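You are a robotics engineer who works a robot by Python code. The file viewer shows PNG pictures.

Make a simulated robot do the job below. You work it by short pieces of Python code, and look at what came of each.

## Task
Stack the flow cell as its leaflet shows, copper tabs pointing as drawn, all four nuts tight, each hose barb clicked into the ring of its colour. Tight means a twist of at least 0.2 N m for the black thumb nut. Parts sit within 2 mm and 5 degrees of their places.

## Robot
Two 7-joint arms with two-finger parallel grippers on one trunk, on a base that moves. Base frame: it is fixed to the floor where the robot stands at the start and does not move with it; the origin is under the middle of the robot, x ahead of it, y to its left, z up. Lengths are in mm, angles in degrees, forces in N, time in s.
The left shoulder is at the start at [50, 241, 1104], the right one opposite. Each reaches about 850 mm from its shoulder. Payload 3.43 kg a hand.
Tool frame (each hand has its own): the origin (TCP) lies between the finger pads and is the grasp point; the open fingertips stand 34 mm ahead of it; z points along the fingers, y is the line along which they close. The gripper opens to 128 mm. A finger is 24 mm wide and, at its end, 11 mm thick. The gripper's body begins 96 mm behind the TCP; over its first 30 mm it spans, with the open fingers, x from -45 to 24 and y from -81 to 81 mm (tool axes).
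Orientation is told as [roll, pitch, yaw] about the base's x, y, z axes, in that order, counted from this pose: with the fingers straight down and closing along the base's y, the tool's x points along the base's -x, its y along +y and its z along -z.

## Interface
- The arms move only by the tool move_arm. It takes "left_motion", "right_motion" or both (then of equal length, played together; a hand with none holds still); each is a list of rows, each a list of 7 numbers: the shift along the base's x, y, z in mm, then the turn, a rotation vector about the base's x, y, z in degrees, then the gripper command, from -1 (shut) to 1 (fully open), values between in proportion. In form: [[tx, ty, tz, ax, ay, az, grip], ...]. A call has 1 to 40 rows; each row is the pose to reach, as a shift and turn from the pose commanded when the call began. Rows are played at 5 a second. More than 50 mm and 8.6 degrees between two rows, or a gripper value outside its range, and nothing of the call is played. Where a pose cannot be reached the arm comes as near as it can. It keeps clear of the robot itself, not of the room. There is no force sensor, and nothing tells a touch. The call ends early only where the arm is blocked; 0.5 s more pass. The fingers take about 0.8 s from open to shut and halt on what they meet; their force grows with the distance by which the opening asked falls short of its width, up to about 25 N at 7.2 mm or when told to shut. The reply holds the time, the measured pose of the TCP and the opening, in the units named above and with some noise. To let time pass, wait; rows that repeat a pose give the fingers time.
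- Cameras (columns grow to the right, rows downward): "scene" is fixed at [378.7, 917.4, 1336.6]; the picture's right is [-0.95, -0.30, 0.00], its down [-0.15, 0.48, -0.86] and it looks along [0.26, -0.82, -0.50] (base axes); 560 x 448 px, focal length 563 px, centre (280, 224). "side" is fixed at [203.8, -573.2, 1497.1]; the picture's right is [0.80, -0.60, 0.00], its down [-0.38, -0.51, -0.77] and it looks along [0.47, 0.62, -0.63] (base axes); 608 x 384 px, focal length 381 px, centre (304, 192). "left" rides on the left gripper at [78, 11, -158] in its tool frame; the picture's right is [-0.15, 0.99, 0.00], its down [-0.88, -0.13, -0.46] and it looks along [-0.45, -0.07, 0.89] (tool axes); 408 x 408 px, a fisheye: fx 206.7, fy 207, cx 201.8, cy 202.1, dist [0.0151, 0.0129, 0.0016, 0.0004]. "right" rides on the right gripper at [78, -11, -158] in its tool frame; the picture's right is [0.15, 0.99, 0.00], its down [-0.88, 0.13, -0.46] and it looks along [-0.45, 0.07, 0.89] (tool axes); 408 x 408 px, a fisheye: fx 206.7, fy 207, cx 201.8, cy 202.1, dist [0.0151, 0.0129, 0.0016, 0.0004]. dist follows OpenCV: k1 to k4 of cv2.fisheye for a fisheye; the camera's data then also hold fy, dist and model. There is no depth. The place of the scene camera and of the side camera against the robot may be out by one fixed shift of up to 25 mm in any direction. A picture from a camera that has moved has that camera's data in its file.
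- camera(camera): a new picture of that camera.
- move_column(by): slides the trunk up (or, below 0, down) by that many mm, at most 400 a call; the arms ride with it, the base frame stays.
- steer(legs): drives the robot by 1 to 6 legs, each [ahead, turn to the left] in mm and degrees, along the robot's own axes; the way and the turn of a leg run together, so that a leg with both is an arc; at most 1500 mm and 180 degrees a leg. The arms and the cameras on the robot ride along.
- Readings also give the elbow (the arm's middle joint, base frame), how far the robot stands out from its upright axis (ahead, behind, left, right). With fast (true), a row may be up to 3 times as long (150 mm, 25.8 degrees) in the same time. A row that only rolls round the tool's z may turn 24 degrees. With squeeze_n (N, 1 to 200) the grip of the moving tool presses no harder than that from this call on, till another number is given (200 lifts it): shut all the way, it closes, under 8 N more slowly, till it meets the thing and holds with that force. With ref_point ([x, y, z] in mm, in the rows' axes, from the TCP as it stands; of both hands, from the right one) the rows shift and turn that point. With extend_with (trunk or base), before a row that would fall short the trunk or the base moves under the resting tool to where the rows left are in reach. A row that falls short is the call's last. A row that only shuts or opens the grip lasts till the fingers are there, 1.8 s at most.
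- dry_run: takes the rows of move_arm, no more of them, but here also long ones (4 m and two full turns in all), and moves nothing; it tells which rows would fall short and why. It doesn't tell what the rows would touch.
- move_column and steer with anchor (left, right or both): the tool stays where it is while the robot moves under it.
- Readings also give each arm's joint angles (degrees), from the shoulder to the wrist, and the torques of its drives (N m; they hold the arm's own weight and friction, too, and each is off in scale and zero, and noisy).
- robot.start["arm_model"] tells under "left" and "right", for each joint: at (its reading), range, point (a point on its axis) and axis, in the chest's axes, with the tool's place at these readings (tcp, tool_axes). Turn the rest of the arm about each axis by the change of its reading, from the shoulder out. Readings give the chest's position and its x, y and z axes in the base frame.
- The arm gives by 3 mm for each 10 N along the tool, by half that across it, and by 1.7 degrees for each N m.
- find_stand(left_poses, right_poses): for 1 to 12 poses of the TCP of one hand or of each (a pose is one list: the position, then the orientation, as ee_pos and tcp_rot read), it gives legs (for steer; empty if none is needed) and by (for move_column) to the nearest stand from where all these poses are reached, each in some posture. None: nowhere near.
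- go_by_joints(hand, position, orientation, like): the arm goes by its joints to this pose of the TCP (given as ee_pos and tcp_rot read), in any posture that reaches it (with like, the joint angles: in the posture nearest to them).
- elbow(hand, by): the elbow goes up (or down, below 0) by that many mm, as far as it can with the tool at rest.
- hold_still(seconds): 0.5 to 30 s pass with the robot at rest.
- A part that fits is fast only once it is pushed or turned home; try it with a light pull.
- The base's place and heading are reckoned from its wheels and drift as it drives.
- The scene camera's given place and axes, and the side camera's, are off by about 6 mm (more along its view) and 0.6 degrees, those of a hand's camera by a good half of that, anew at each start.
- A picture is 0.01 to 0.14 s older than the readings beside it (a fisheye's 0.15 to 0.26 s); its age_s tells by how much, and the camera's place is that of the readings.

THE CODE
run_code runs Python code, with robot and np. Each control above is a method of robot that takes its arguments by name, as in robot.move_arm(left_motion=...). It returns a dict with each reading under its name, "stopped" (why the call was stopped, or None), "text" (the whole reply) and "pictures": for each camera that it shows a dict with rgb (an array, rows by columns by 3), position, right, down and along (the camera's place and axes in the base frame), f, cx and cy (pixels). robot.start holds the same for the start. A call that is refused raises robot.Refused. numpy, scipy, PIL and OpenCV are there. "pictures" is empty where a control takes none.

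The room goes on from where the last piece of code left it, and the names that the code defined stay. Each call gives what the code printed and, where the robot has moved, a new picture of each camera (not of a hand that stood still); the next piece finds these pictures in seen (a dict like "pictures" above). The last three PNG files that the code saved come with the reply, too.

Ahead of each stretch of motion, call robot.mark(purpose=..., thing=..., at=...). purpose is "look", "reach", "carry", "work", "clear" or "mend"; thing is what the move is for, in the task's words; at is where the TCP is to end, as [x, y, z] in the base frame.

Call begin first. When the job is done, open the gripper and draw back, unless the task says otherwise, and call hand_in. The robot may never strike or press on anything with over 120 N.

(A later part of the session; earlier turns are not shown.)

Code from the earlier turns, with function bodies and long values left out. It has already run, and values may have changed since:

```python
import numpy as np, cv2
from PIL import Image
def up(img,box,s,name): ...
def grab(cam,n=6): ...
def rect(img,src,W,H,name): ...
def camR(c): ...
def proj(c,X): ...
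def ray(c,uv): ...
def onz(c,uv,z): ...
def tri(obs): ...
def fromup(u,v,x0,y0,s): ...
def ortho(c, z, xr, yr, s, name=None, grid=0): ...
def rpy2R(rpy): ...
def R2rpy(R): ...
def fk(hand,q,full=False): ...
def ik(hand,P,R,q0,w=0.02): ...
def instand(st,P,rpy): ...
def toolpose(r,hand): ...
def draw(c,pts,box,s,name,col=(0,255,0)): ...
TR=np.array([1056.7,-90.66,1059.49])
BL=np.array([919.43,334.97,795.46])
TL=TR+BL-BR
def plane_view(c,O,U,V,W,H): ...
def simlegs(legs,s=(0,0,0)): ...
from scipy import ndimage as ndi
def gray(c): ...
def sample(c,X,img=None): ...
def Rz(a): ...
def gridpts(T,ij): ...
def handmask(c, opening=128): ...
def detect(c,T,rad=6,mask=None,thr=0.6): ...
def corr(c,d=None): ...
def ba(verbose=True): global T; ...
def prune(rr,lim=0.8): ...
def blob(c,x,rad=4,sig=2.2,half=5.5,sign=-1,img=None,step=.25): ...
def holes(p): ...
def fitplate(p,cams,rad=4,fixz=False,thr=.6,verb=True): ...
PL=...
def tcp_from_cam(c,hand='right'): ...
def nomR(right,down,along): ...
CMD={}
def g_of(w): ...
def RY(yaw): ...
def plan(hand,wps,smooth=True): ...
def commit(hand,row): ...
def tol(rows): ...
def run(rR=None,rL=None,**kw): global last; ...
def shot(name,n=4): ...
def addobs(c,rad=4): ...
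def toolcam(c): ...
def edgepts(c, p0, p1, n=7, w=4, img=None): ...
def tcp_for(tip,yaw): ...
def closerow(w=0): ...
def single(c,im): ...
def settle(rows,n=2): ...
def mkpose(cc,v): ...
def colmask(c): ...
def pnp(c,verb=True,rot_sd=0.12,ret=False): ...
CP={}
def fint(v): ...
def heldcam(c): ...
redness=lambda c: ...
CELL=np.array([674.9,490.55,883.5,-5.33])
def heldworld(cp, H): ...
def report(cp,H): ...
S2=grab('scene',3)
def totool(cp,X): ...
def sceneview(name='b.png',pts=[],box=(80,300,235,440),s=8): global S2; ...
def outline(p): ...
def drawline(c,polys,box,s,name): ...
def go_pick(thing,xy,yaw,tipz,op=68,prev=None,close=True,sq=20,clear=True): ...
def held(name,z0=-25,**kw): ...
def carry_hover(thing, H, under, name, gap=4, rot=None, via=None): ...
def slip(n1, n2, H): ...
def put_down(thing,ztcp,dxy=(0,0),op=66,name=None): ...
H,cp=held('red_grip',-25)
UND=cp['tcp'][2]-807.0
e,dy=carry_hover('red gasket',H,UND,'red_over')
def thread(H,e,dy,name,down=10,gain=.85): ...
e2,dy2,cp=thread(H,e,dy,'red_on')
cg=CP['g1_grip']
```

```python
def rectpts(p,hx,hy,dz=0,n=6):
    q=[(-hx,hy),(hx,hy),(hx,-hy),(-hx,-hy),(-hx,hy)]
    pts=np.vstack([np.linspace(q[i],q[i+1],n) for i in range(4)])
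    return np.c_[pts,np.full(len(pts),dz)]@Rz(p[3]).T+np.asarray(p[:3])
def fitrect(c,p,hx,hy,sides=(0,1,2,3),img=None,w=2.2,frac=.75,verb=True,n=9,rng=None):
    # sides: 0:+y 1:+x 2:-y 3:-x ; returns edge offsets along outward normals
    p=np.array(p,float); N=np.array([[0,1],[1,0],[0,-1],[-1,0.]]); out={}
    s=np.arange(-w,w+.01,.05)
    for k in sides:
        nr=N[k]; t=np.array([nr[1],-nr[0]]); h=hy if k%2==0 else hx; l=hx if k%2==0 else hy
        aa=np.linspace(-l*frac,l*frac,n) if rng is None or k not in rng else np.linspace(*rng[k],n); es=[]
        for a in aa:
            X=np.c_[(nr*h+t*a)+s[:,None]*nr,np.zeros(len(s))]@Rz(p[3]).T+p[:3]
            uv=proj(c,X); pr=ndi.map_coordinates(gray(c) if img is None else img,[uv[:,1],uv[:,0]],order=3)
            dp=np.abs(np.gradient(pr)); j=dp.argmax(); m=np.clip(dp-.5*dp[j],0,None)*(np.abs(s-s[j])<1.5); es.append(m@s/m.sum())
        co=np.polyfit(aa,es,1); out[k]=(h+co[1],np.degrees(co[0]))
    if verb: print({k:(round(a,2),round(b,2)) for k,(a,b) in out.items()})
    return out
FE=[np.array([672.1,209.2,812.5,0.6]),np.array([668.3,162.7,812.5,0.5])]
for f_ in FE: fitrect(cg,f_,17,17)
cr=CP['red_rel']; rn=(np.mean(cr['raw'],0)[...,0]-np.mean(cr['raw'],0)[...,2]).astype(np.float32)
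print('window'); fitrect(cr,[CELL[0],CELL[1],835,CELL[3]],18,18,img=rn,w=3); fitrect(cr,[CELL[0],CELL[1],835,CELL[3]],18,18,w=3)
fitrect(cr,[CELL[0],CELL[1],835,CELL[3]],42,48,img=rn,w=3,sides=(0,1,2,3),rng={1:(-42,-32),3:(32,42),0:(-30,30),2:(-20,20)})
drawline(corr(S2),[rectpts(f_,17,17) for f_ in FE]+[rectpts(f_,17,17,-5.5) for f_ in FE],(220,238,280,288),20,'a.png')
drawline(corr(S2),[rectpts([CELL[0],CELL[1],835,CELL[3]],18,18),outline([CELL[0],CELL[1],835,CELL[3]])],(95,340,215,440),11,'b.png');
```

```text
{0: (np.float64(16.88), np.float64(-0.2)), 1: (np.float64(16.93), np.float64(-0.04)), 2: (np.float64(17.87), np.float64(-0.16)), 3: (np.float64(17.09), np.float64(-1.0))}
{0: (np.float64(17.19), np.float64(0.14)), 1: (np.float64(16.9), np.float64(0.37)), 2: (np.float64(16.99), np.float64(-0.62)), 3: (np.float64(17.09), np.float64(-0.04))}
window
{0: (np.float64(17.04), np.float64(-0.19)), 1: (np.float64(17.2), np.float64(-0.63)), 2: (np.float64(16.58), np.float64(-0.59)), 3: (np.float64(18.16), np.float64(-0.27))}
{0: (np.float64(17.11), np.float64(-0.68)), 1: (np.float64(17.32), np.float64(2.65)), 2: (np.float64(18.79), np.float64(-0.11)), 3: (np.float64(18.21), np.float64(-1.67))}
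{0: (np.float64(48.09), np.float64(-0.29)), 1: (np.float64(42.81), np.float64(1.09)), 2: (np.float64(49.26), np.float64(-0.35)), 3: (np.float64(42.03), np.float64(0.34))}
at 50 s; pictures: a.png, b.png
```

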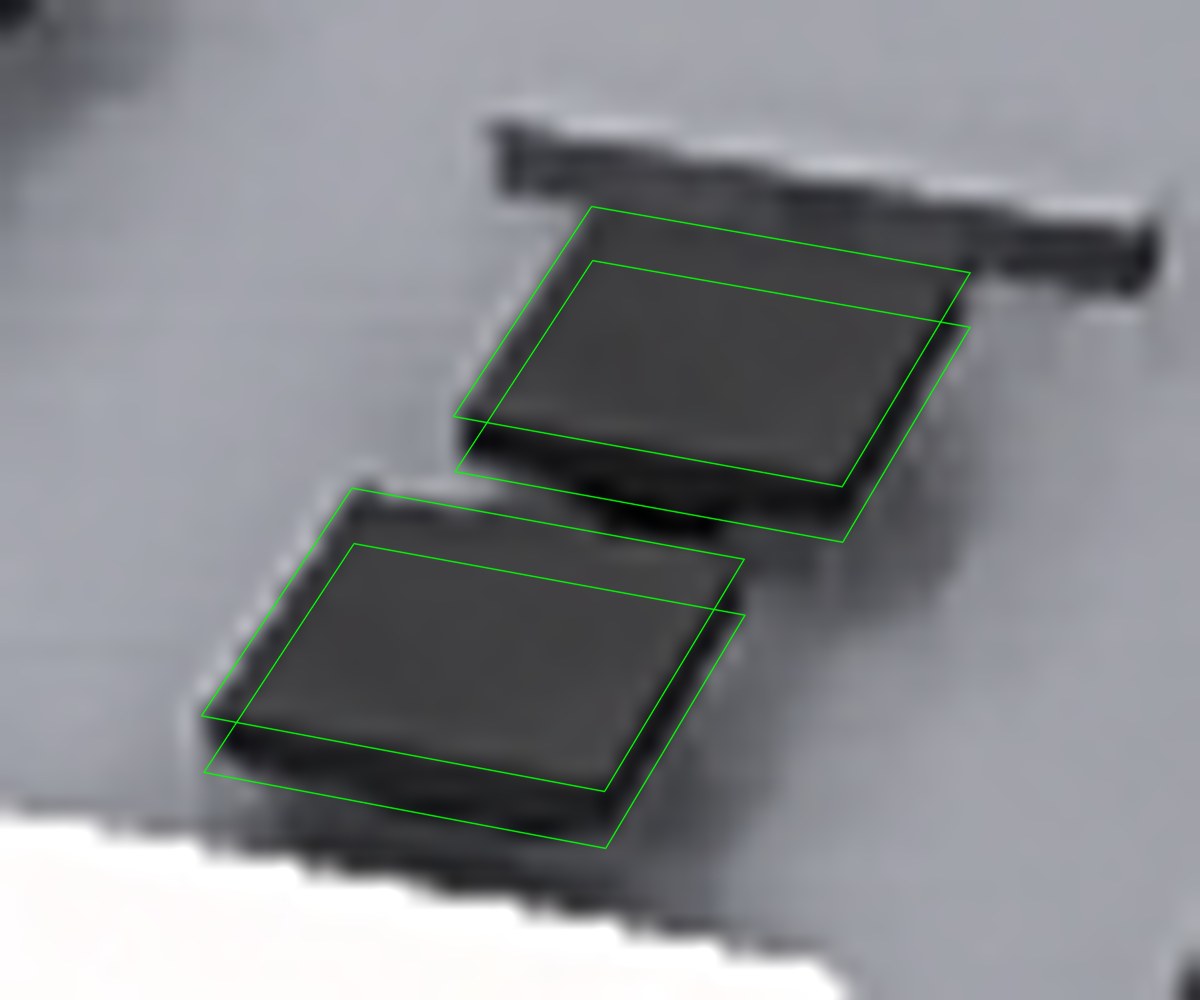

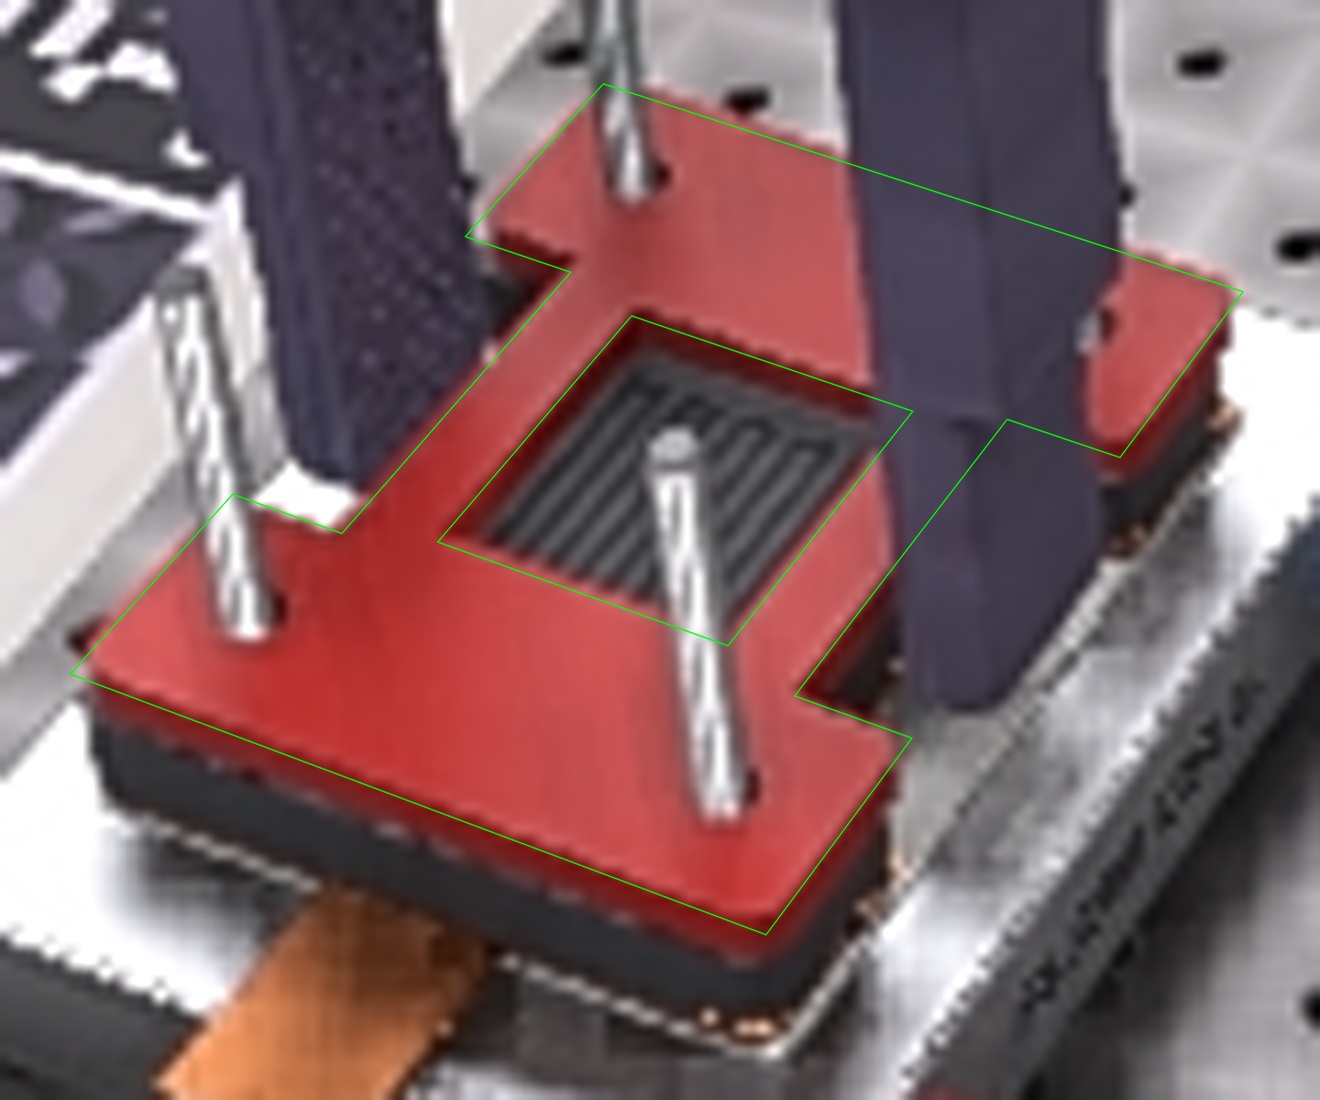

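```python
WIN=np.array([CELL[0]-0.6,CELL[1]-0.65,834.8,CELL[3]+0.2])
f_=FE[0]
r=go_pick('first felt',[f_[0],f_[1]+0.1],-90+f_[3],808.8,op=46,sq=10)
c=shot('f1_grip'); cp=pnp(c); CP['f1_grip']=cp
hc=heldcam(c); zt=812.3-cp['tcp'][2]; print('top below tcp',zt,'tip z',cp['tcp'][2]-32.4)
fitrect(hc,[-0.4,0,zt,0],17,17,w=2.5,rng={1:(13,15.5),3:(13,15.5)})
drawline(hc,[rectpts([-0.4,0,zt,0],17,17)],(160,145,245,225),13,'a.png')
sceneview(box=(215,230,285,295),s=16)
```

```text
t 54.6 stop None pos [674.0, 210.5, 841.5] [-0.2, -0.2, -89.4] open 33.8 q [94.7, 50.2, -100.5, 124.6, -91.2, 82.9, -0.3] tq [8.53, -1.1, 8.04, 0.47, -0.03, 0.15, 0.0]
["right joints allow a turn about the tool's z of: [170.0, -170.0]"]
f1_grip tcp [672.93 210.48 842.17] [ -0.24  -0.38 -89.36] minus cmd [-0.37  1.17  0.27] [-0.38  0.23  0.04]
pnp n 60 delta [-0.87 -0.19 -0.49 -0.04 -0.3   0.01] med 0.156 tcp [672.91 210.18 841.79] [  0.06  -0.42 -89.35] minus cmd [-0.39  0.87 -0.11]
top below tcp -29.487498194910017 tip z 809.38749819491
{0: (np.float64(17.14), np.float64(0.57)), 1: (np.float64(14.91), np.float64(5.07)), 2: (np.float64(17.73), np.float64(1.5)), 3: (np.float64(18.76), np.float64(-6.9))}
at 55 s; pictures: scene, right, side, a.png, b.png
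```

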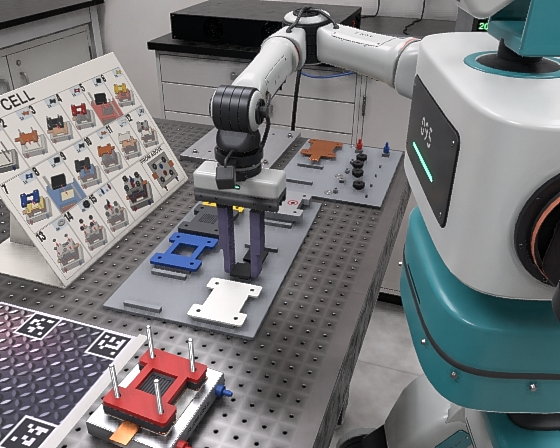

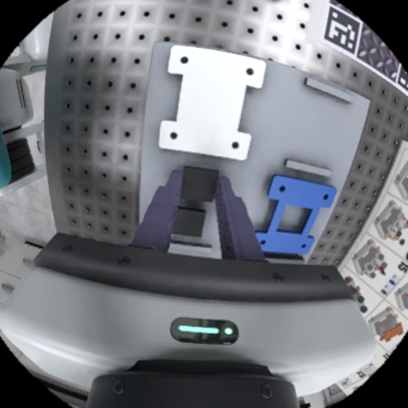

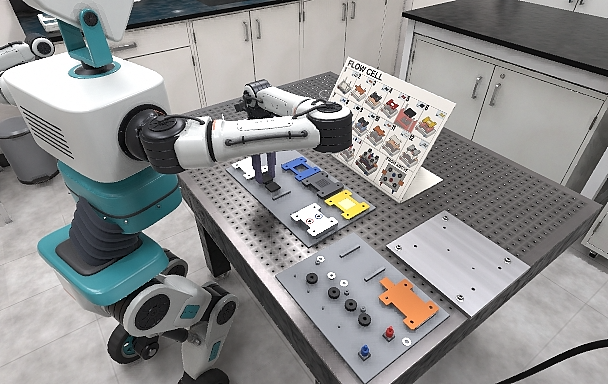

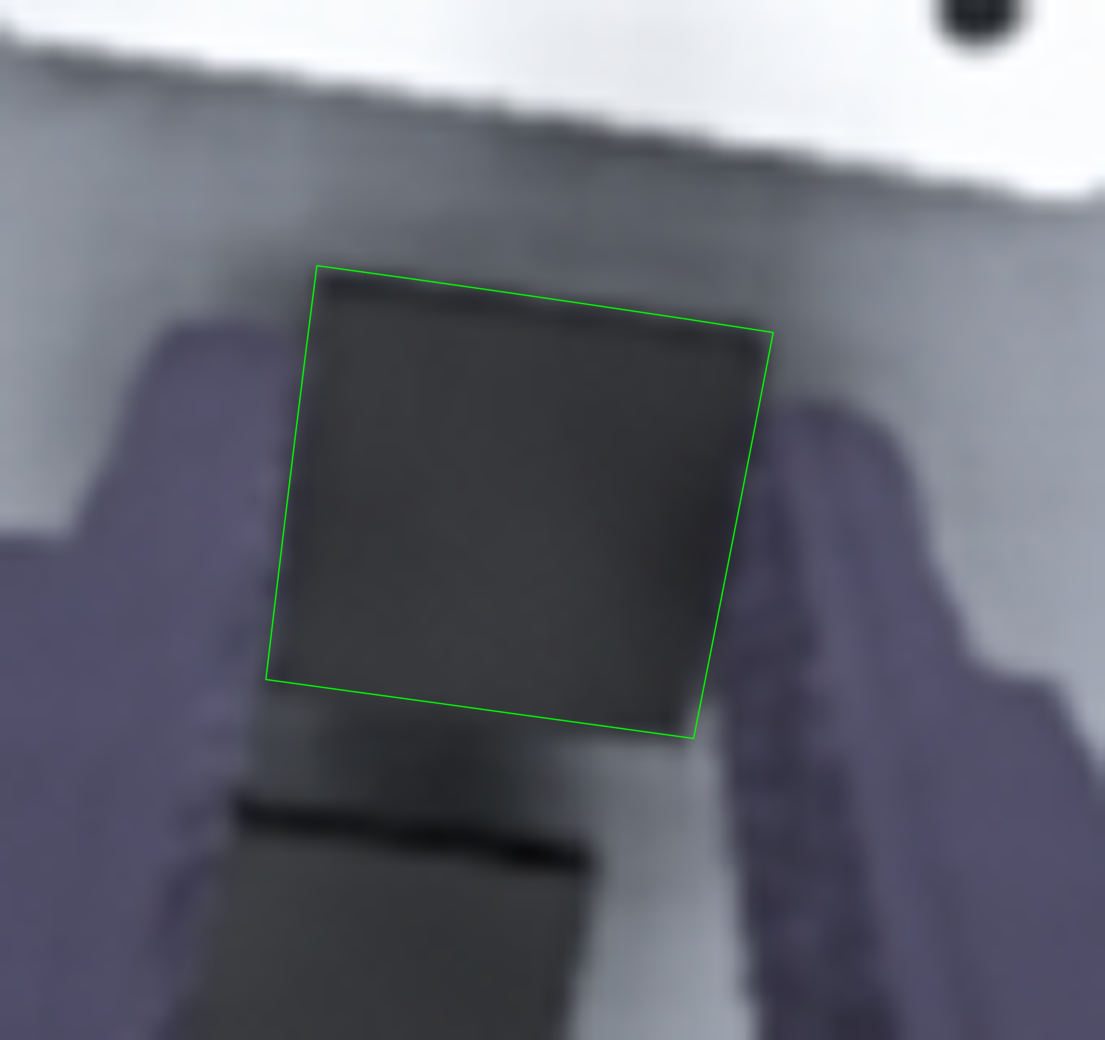

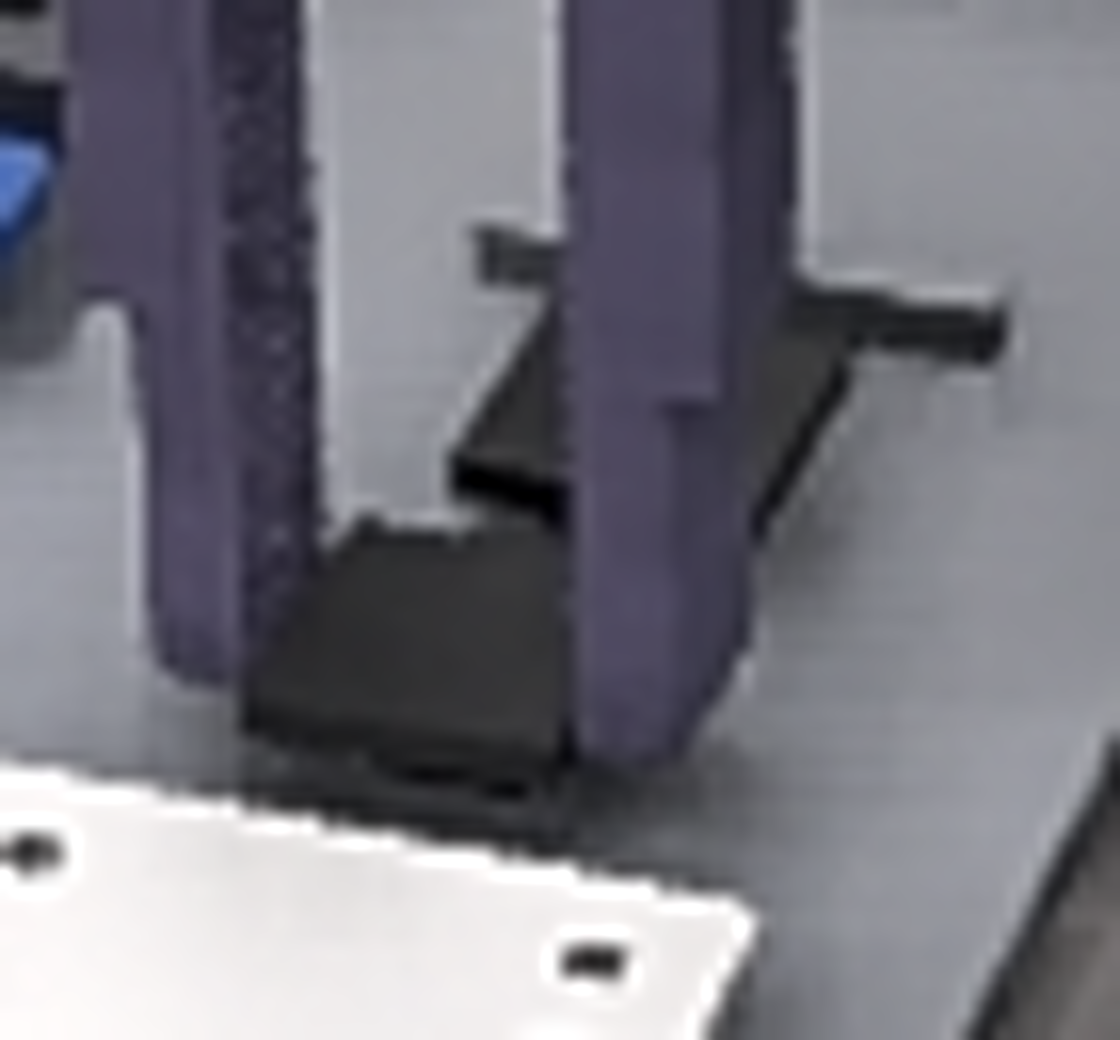

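```python
OFFL=np.array([-0.9,1.4,-0.6])   # offset at the cell with a light load
def carry_felt(thing,HF,WIN,name):
    P=CMD['right'][0]
    tg=np.r_[WIN[:2],WIN[2]+3-HF[2]+4.8]-Rz(WIN[3])@np.r_[HF[:2],0]-OFFL
    robot.mark(purpose='carry',thing=thing,at=tg.tolist())
    d=tg[:2]-P[:2]; d/=np.linalg.norm(d); top=np.r_[tg[:2],932]
    wps=[(P+[0,0,20],None,None,80),(P+np.r_[d*30,55],None,None,180),(top+np.r_[-d*95,2],RY(-90+WIN[3]-HF[3]),None,240),(top+np.r_[-d*15,0],None,None,180),(top-[0,0,12],None,None,100),(tg+[0,0,8],None,None,100),(tg,None,None,25)]
    r=run(settle(plan('right',wps),1))
    c=shot(name); cp=pnp(c); CP[name]=cp
    Rw=cp['Rt']@RY(-90).T; ctr=Rw@(HF[:3]-[0,0,4.8])+cp['tcp']; e=ctr-WIN[:3]; dy=R2rpy(cp['Rt'])[2]+90+HF[3]-WIN[3]
    print('felt underside minus window',e,dy)
    o=drawline(cp,[rectpts(WIN,18,18),rectpts(HF,17,17)@Rw.T+cp['tcp']],(160,140,245,220),13,'a.png'); sceneview(box=(95,330,215,440),s=10)
    return e,dy,cp
HF=np.array([-0.5,-1.0,-29.5,0])
e,dy,cp=carry_felt('first felt',HF,WIN,'f1_over')
```

```text
t 58.5 stop None pos [676.9, 489.7, 873.2] [0.1, 0.2, -95.2] open 33.8 q [95.5, -2.8, -96.5, 75.4, -83.0, 84.8, 8.8] tq [11.46, 1.73, 8.42, -0.44, -0.03, 0.09, -0.04]
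["right joints allow a turn about the tool's z of: [170.0, -180.0]"]
f1_over tcp [674.93 490.64 872.13] [  0.02  -0.02 -95.08] minus cmd [-0.86  1.19 -0.57] [-0.02 -0.01  0.05]
pnp n 90 delta [ 0.42  0.5   0.29 -0.24  0.1   0.03] med 0.095 tcp [675.12 490.48 872.74] [ -0.06  -0.27 -95.04] minus cmd [-0.67  1.03  0.04]
felt underside minus window [ 0.18 -0.53  3.64] 0.08653639534941693
at 59 s; pictures: scene, right, side, a.png, b.png
```

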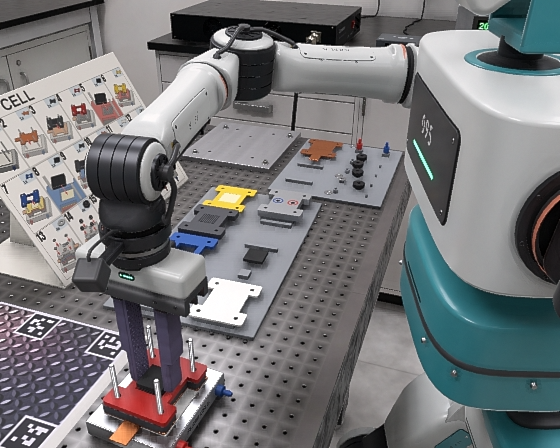

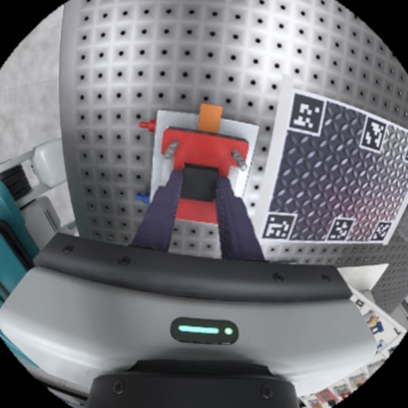

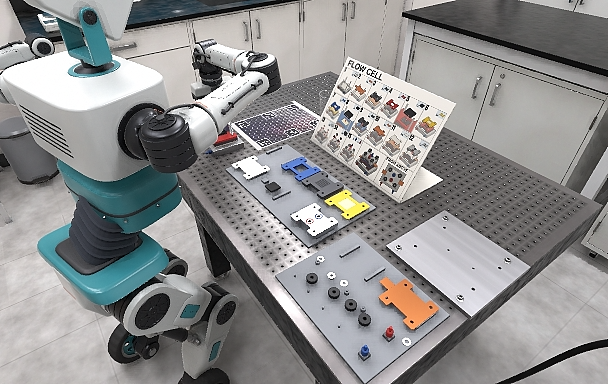

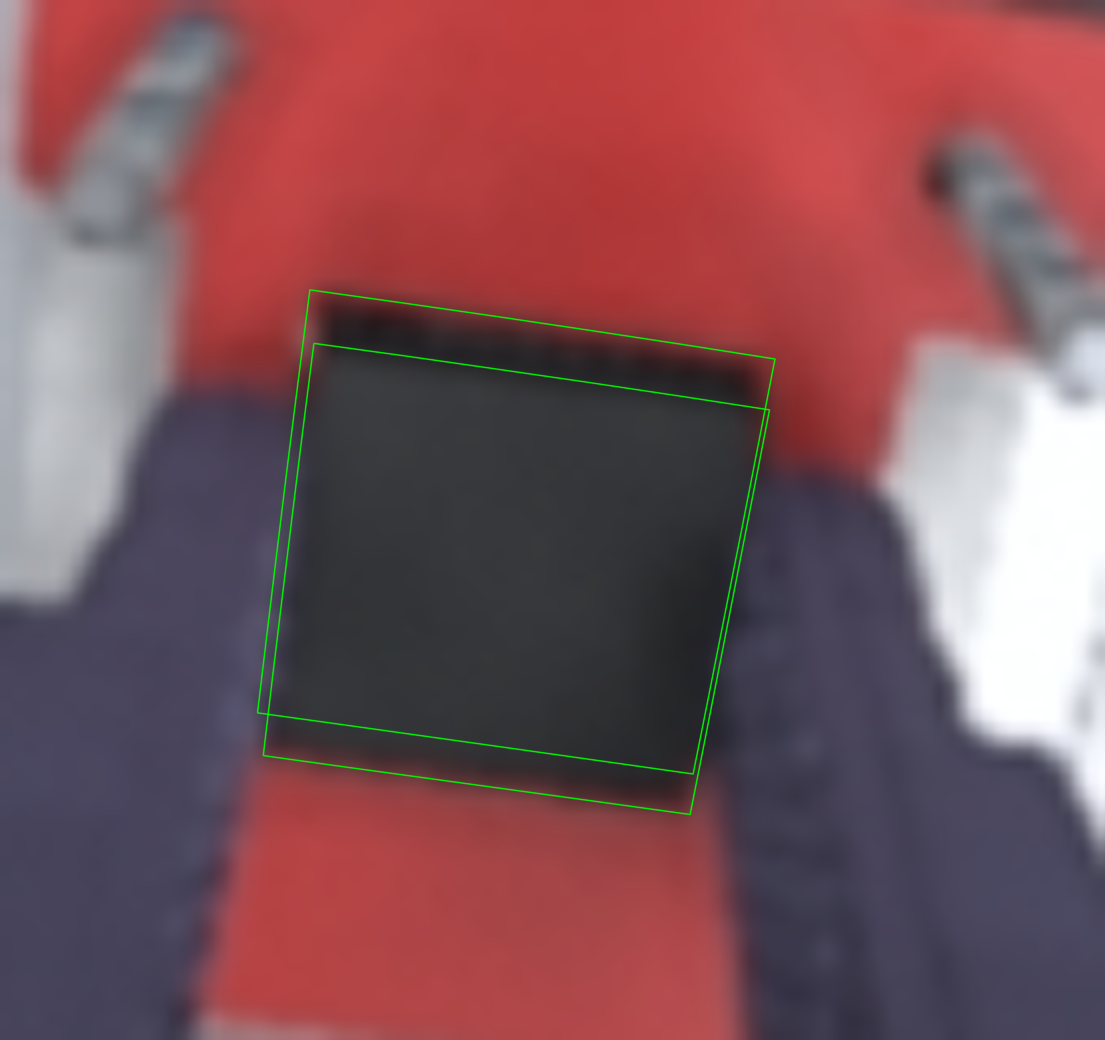

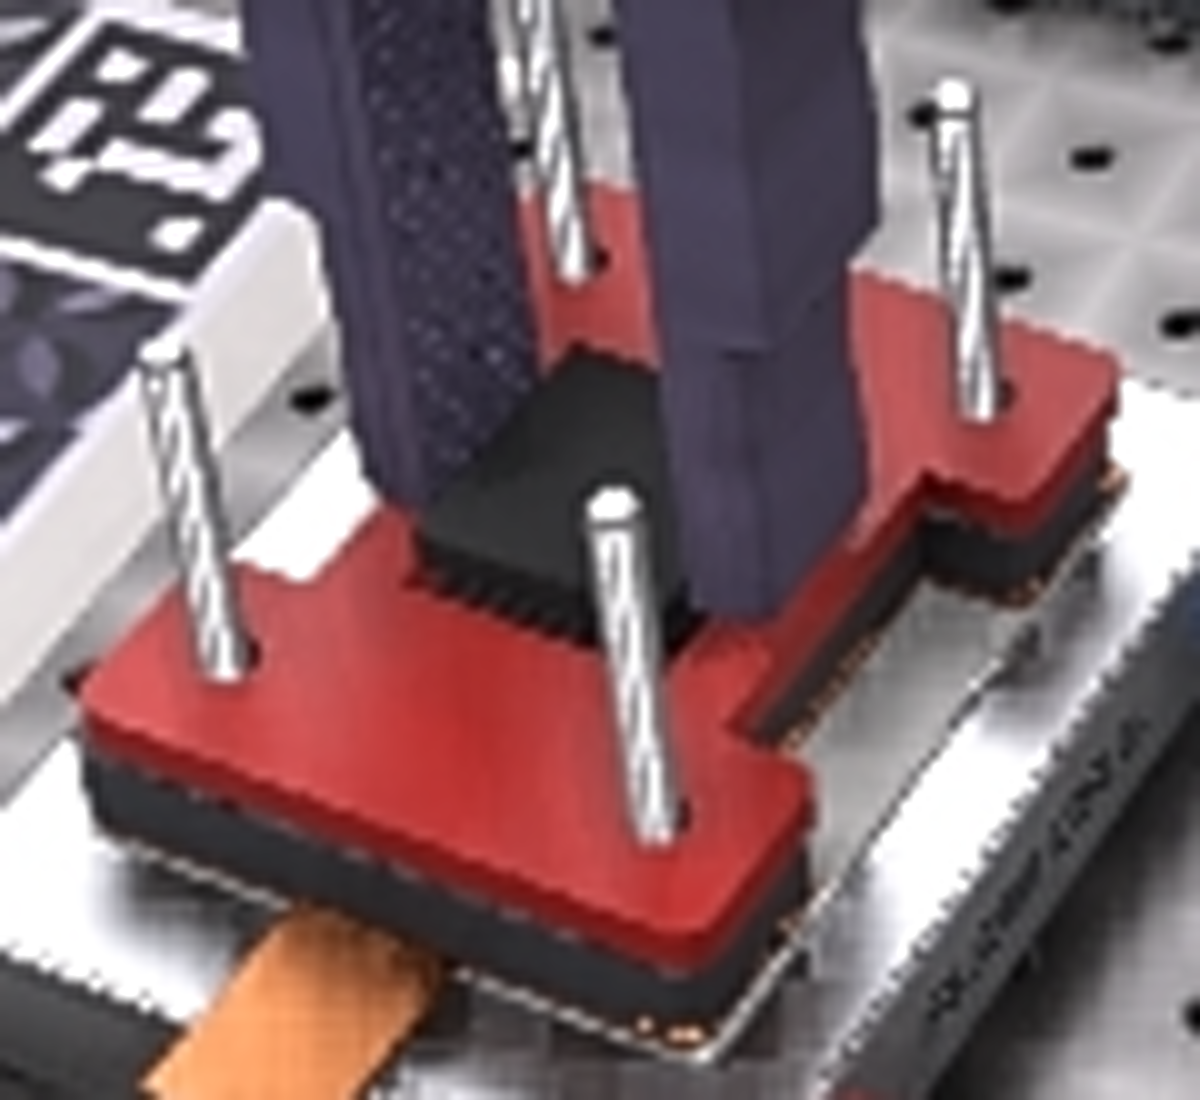

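```python
def drop_felt(thing,e,WIN,name):
    P=CMD['right'][0]; tg=np.array([P[0]-e[0]*.8,P[1]-e[1]*.8,WIN[2]+32.4+0.6+0.5])
    robot.mark(purpose='carry',thing=thing,at=tg.tolist())
    r=run(settle(plan('right',[(np.r_[tg[:2],P[2]-1],None,None,10),(tg,None,None,10)],smooth=False),1))
    robot.mark(purpose='clear',thing=thing,at=tg.tolist())
    r=run(np.array([[0,0,0,0,0,0,g_of(42)]]))
    c=shot(name); cp=pnp(c); CP[name]=cp
    draw(cp,[],(160,140,245,220),13,'a.png'); sceneview(box=(95,330,215,440),s=10)
drop_felt('first felt',e,WIN,'f1_rel')
```

```text
t 59.4 stop None pos [675.7, 490.4, 867.6] [0.1, 0.2, -95.2] open 33.8 q [95.1, -2.8, -96.8, 75.4, -83.3, 84.5, 8.8] tq [11.06, 0.18, 7.55, -0.17, -0.09, 0.01, -0.01]
["right joints allow a turn about the tool's z of: [170.0, -180.0]"]
t 60.2 stop None pos [675.7, 490.4, 867.6] [0.1, 0.1, -95.2] open 42.7 q [95.1, -2.8, -96.8, 75.4, -83.3, 84.5, 8.8] tq [10.73, 0.34, 7.54, -0.37, 0.03, 0.12, -0.03]
["right joints allow a turn about the tool's z of: [170.0, -180.0]"]
f1_rel tcp [674.06 491.3  868.85] [  0.05  -0.03 -95.19] minus cmd [-1.58  1.42  0.55] [-0.04 -0.04 -0.06]
pnp n 87 delta [ 1.38  0.14 -1.01 -0.32  0.17  0.13] med 0.101 tcp [675.14 490.56 868.26] [ -0.1   -0.36 -95.05] minus cmd [-0.5   0.68 -0.04]
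at 60 s; pictures: scene, right, side, a.png, b.png
```

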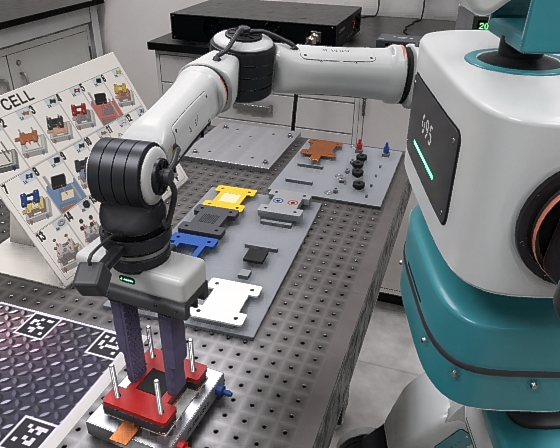

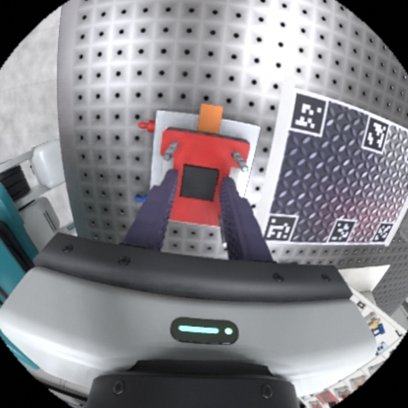

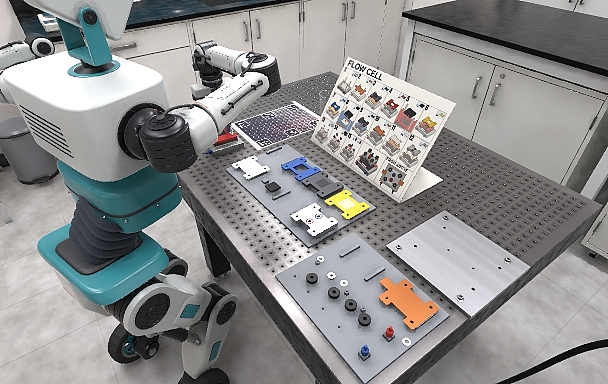

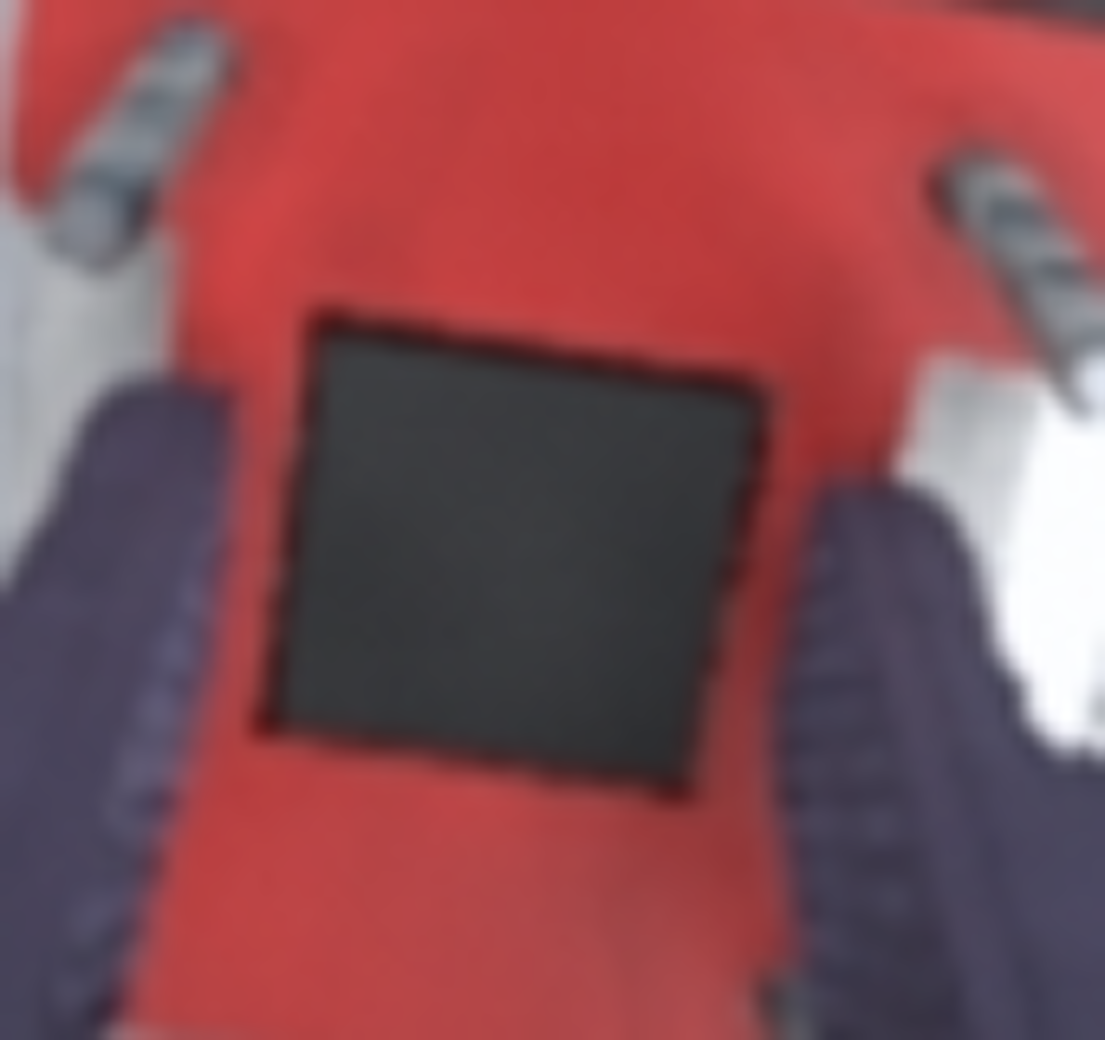

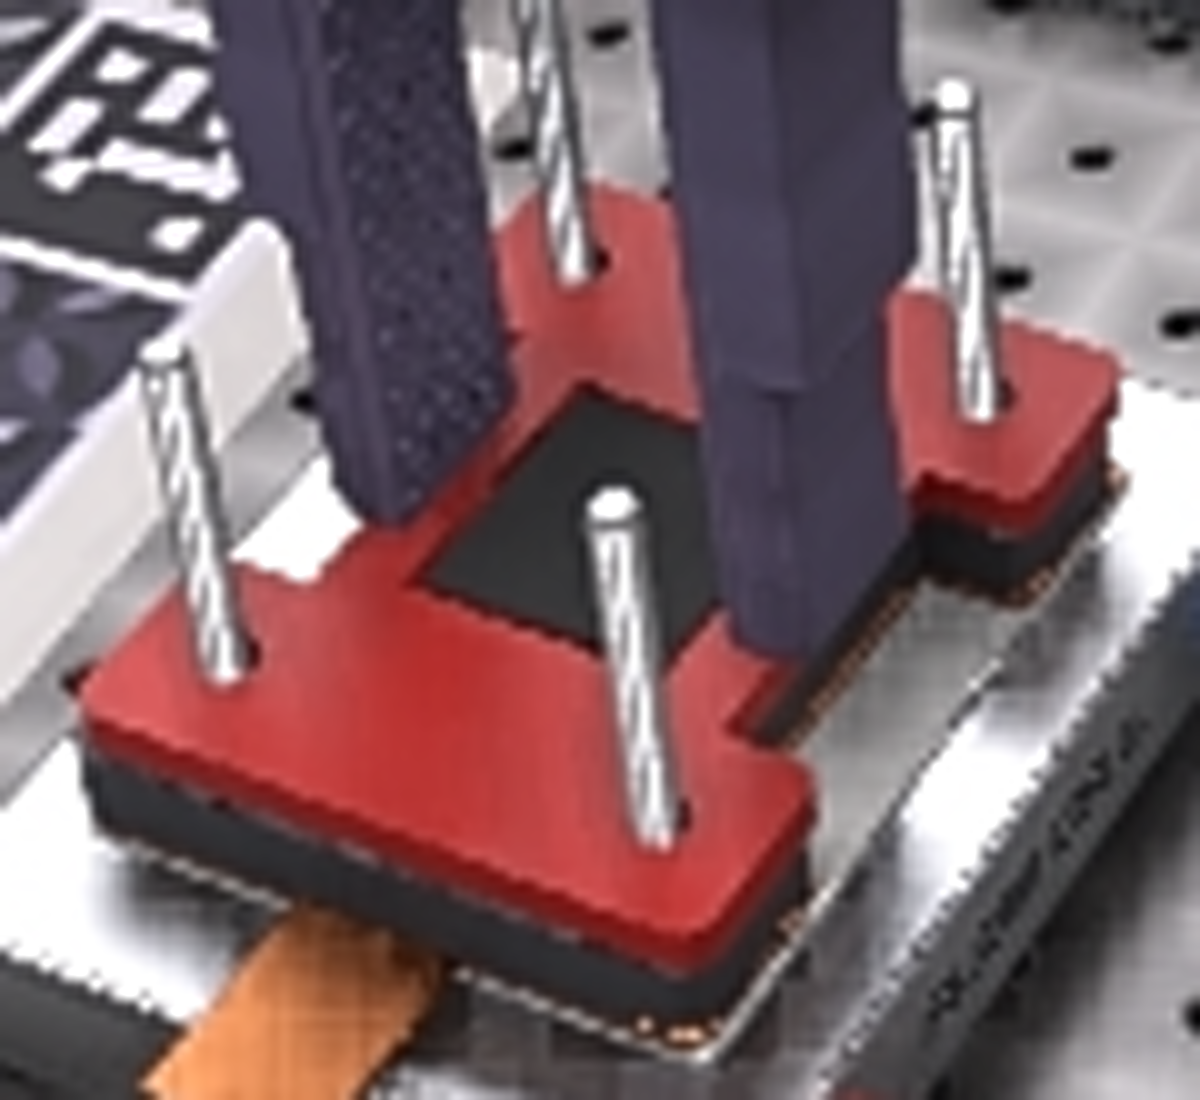

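```python
OFF=np.array([-0.9,0.3,-0.4]); OFFC=np.array([-0.7,1.3,-0.6])
p=PL['yel']
r=go_pick('yellow membrane',p[:2],-90+p[3],805.8,sq=12)
H,cp=held('yel_grip',-29)
print('top z',cp['tcp'][2]+H[2])
sceneview(box=(190,165,270,230),s=14)
```

```text
t 66.0 stop None pos [791.0, -21.6, 836.9] [-0.1, 0.1, -89.4] open 55.2 q [91.6, 79.2, -97.7, 102.4, -90.9, 83.9, -51.1] tq [6.87, -0.15, 8.96, 0.29, 0.02, 0.16, -0.03]
["right joints allow a turn about the tool's z of: [220.0, -120.0]"]
yel_grip tcp [789.2  -22.36 836.82] [ -0.05   0.05 -89.52] minus cmd [-1.08  0.09 -1.78] [0.05 0.05 0.04]
pnp n 35 delta [ 0.94  0.72  0.91 -0.1   0.17  0.06] med 0.109 tcp [789.76 -21.92 837.83] [ -0.22  -0.05 -89.46] minus cmd [-0.52  0.53 -0.77]
[ -0.36  -0.55 -29.21   0.06] 4 rms 0.11
top z 808.6179510172095
at 66 s; pictures: scene, right, side, a.png, b.png
```

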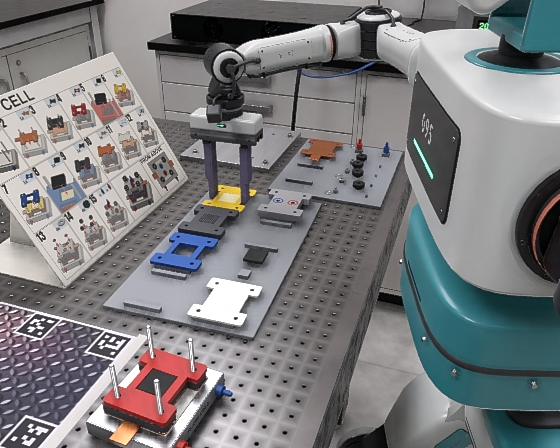

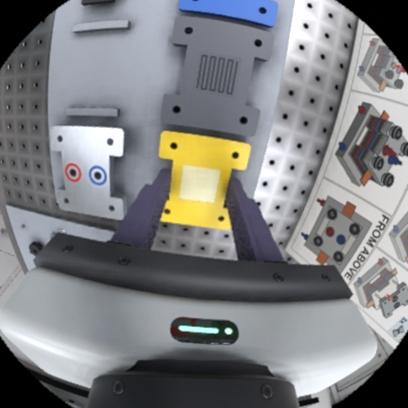

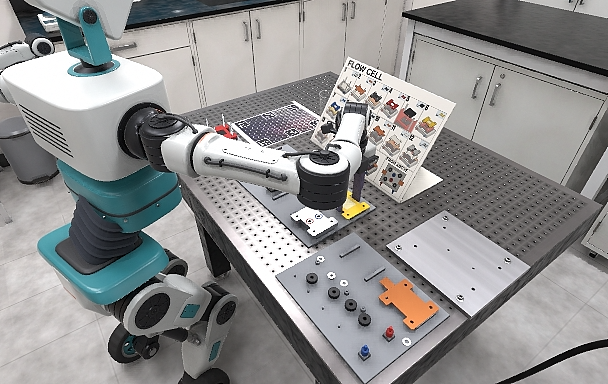

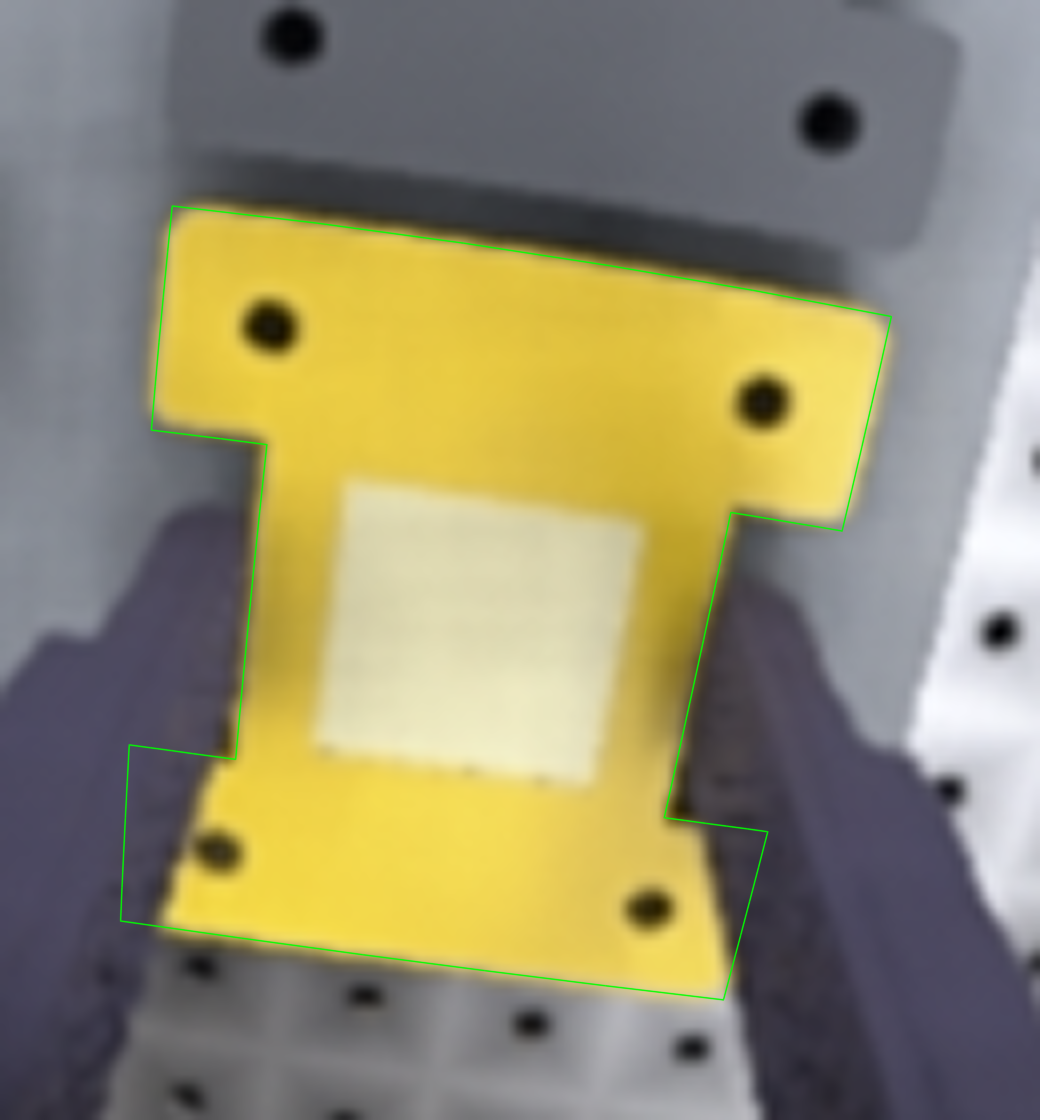

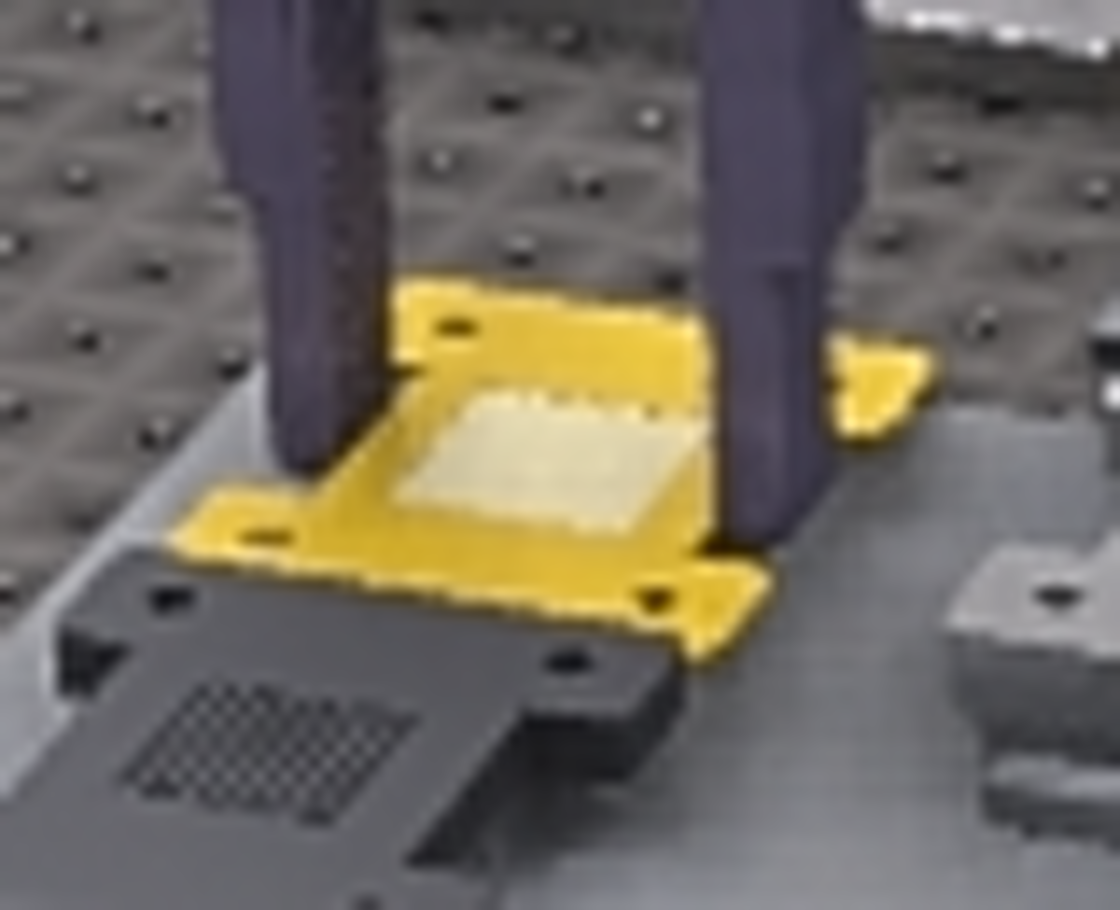

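```python
sh=np.array([7,-11,2.])
o=plane_view(CP['yel_grip'],TL+sh+(TR-TL)*.3+(BL-TL)*.55,(TR-TL)*.72,(BL-TL)*.47,1400,640); Image.fromarray(o).save('c.png')
UND=30.4
e,dy=carry_hover('yellow membrane',H,UND,'yel_over')
Image.fromarray(o).save('c.png')
```

```text
t 70.3 stop None pos [675.4, 491.5, 918.4] [0.0, -0.1, -95.0] open 55.2 q [99.9, -3.0, -93.4, 74.1, -79.4, 89.1, 8.0] tq [11.66, 2.55, 8.51, -0.75, 0.0, 0.13, -0.04]
["right joints allow a turn about the tool's z of: [170.0, -180.0]"]
yel_over tcp [674.56 492.   918.24] [  0.01  -0.18 -95.24] minus cmd [-1.45  2.23 -0.26] [-0.18  0.    0.15]
pnp n 107 delta [ 0.7   0.31 -0.69 -0.25  0.1   0.13] med 0.08 tcp [675.16 491.61 917.89] [ -0.06  -0.44 -95.11] minus cmd [-0.85  1.85 -0.61]
plate minus rods [-0.2   0.33  5.18] yaw 0.28 z each [4.94 4.88 5.41 5.48]
at 70 s; pictures: scene, right, side, a.png, b.png, c.png
```

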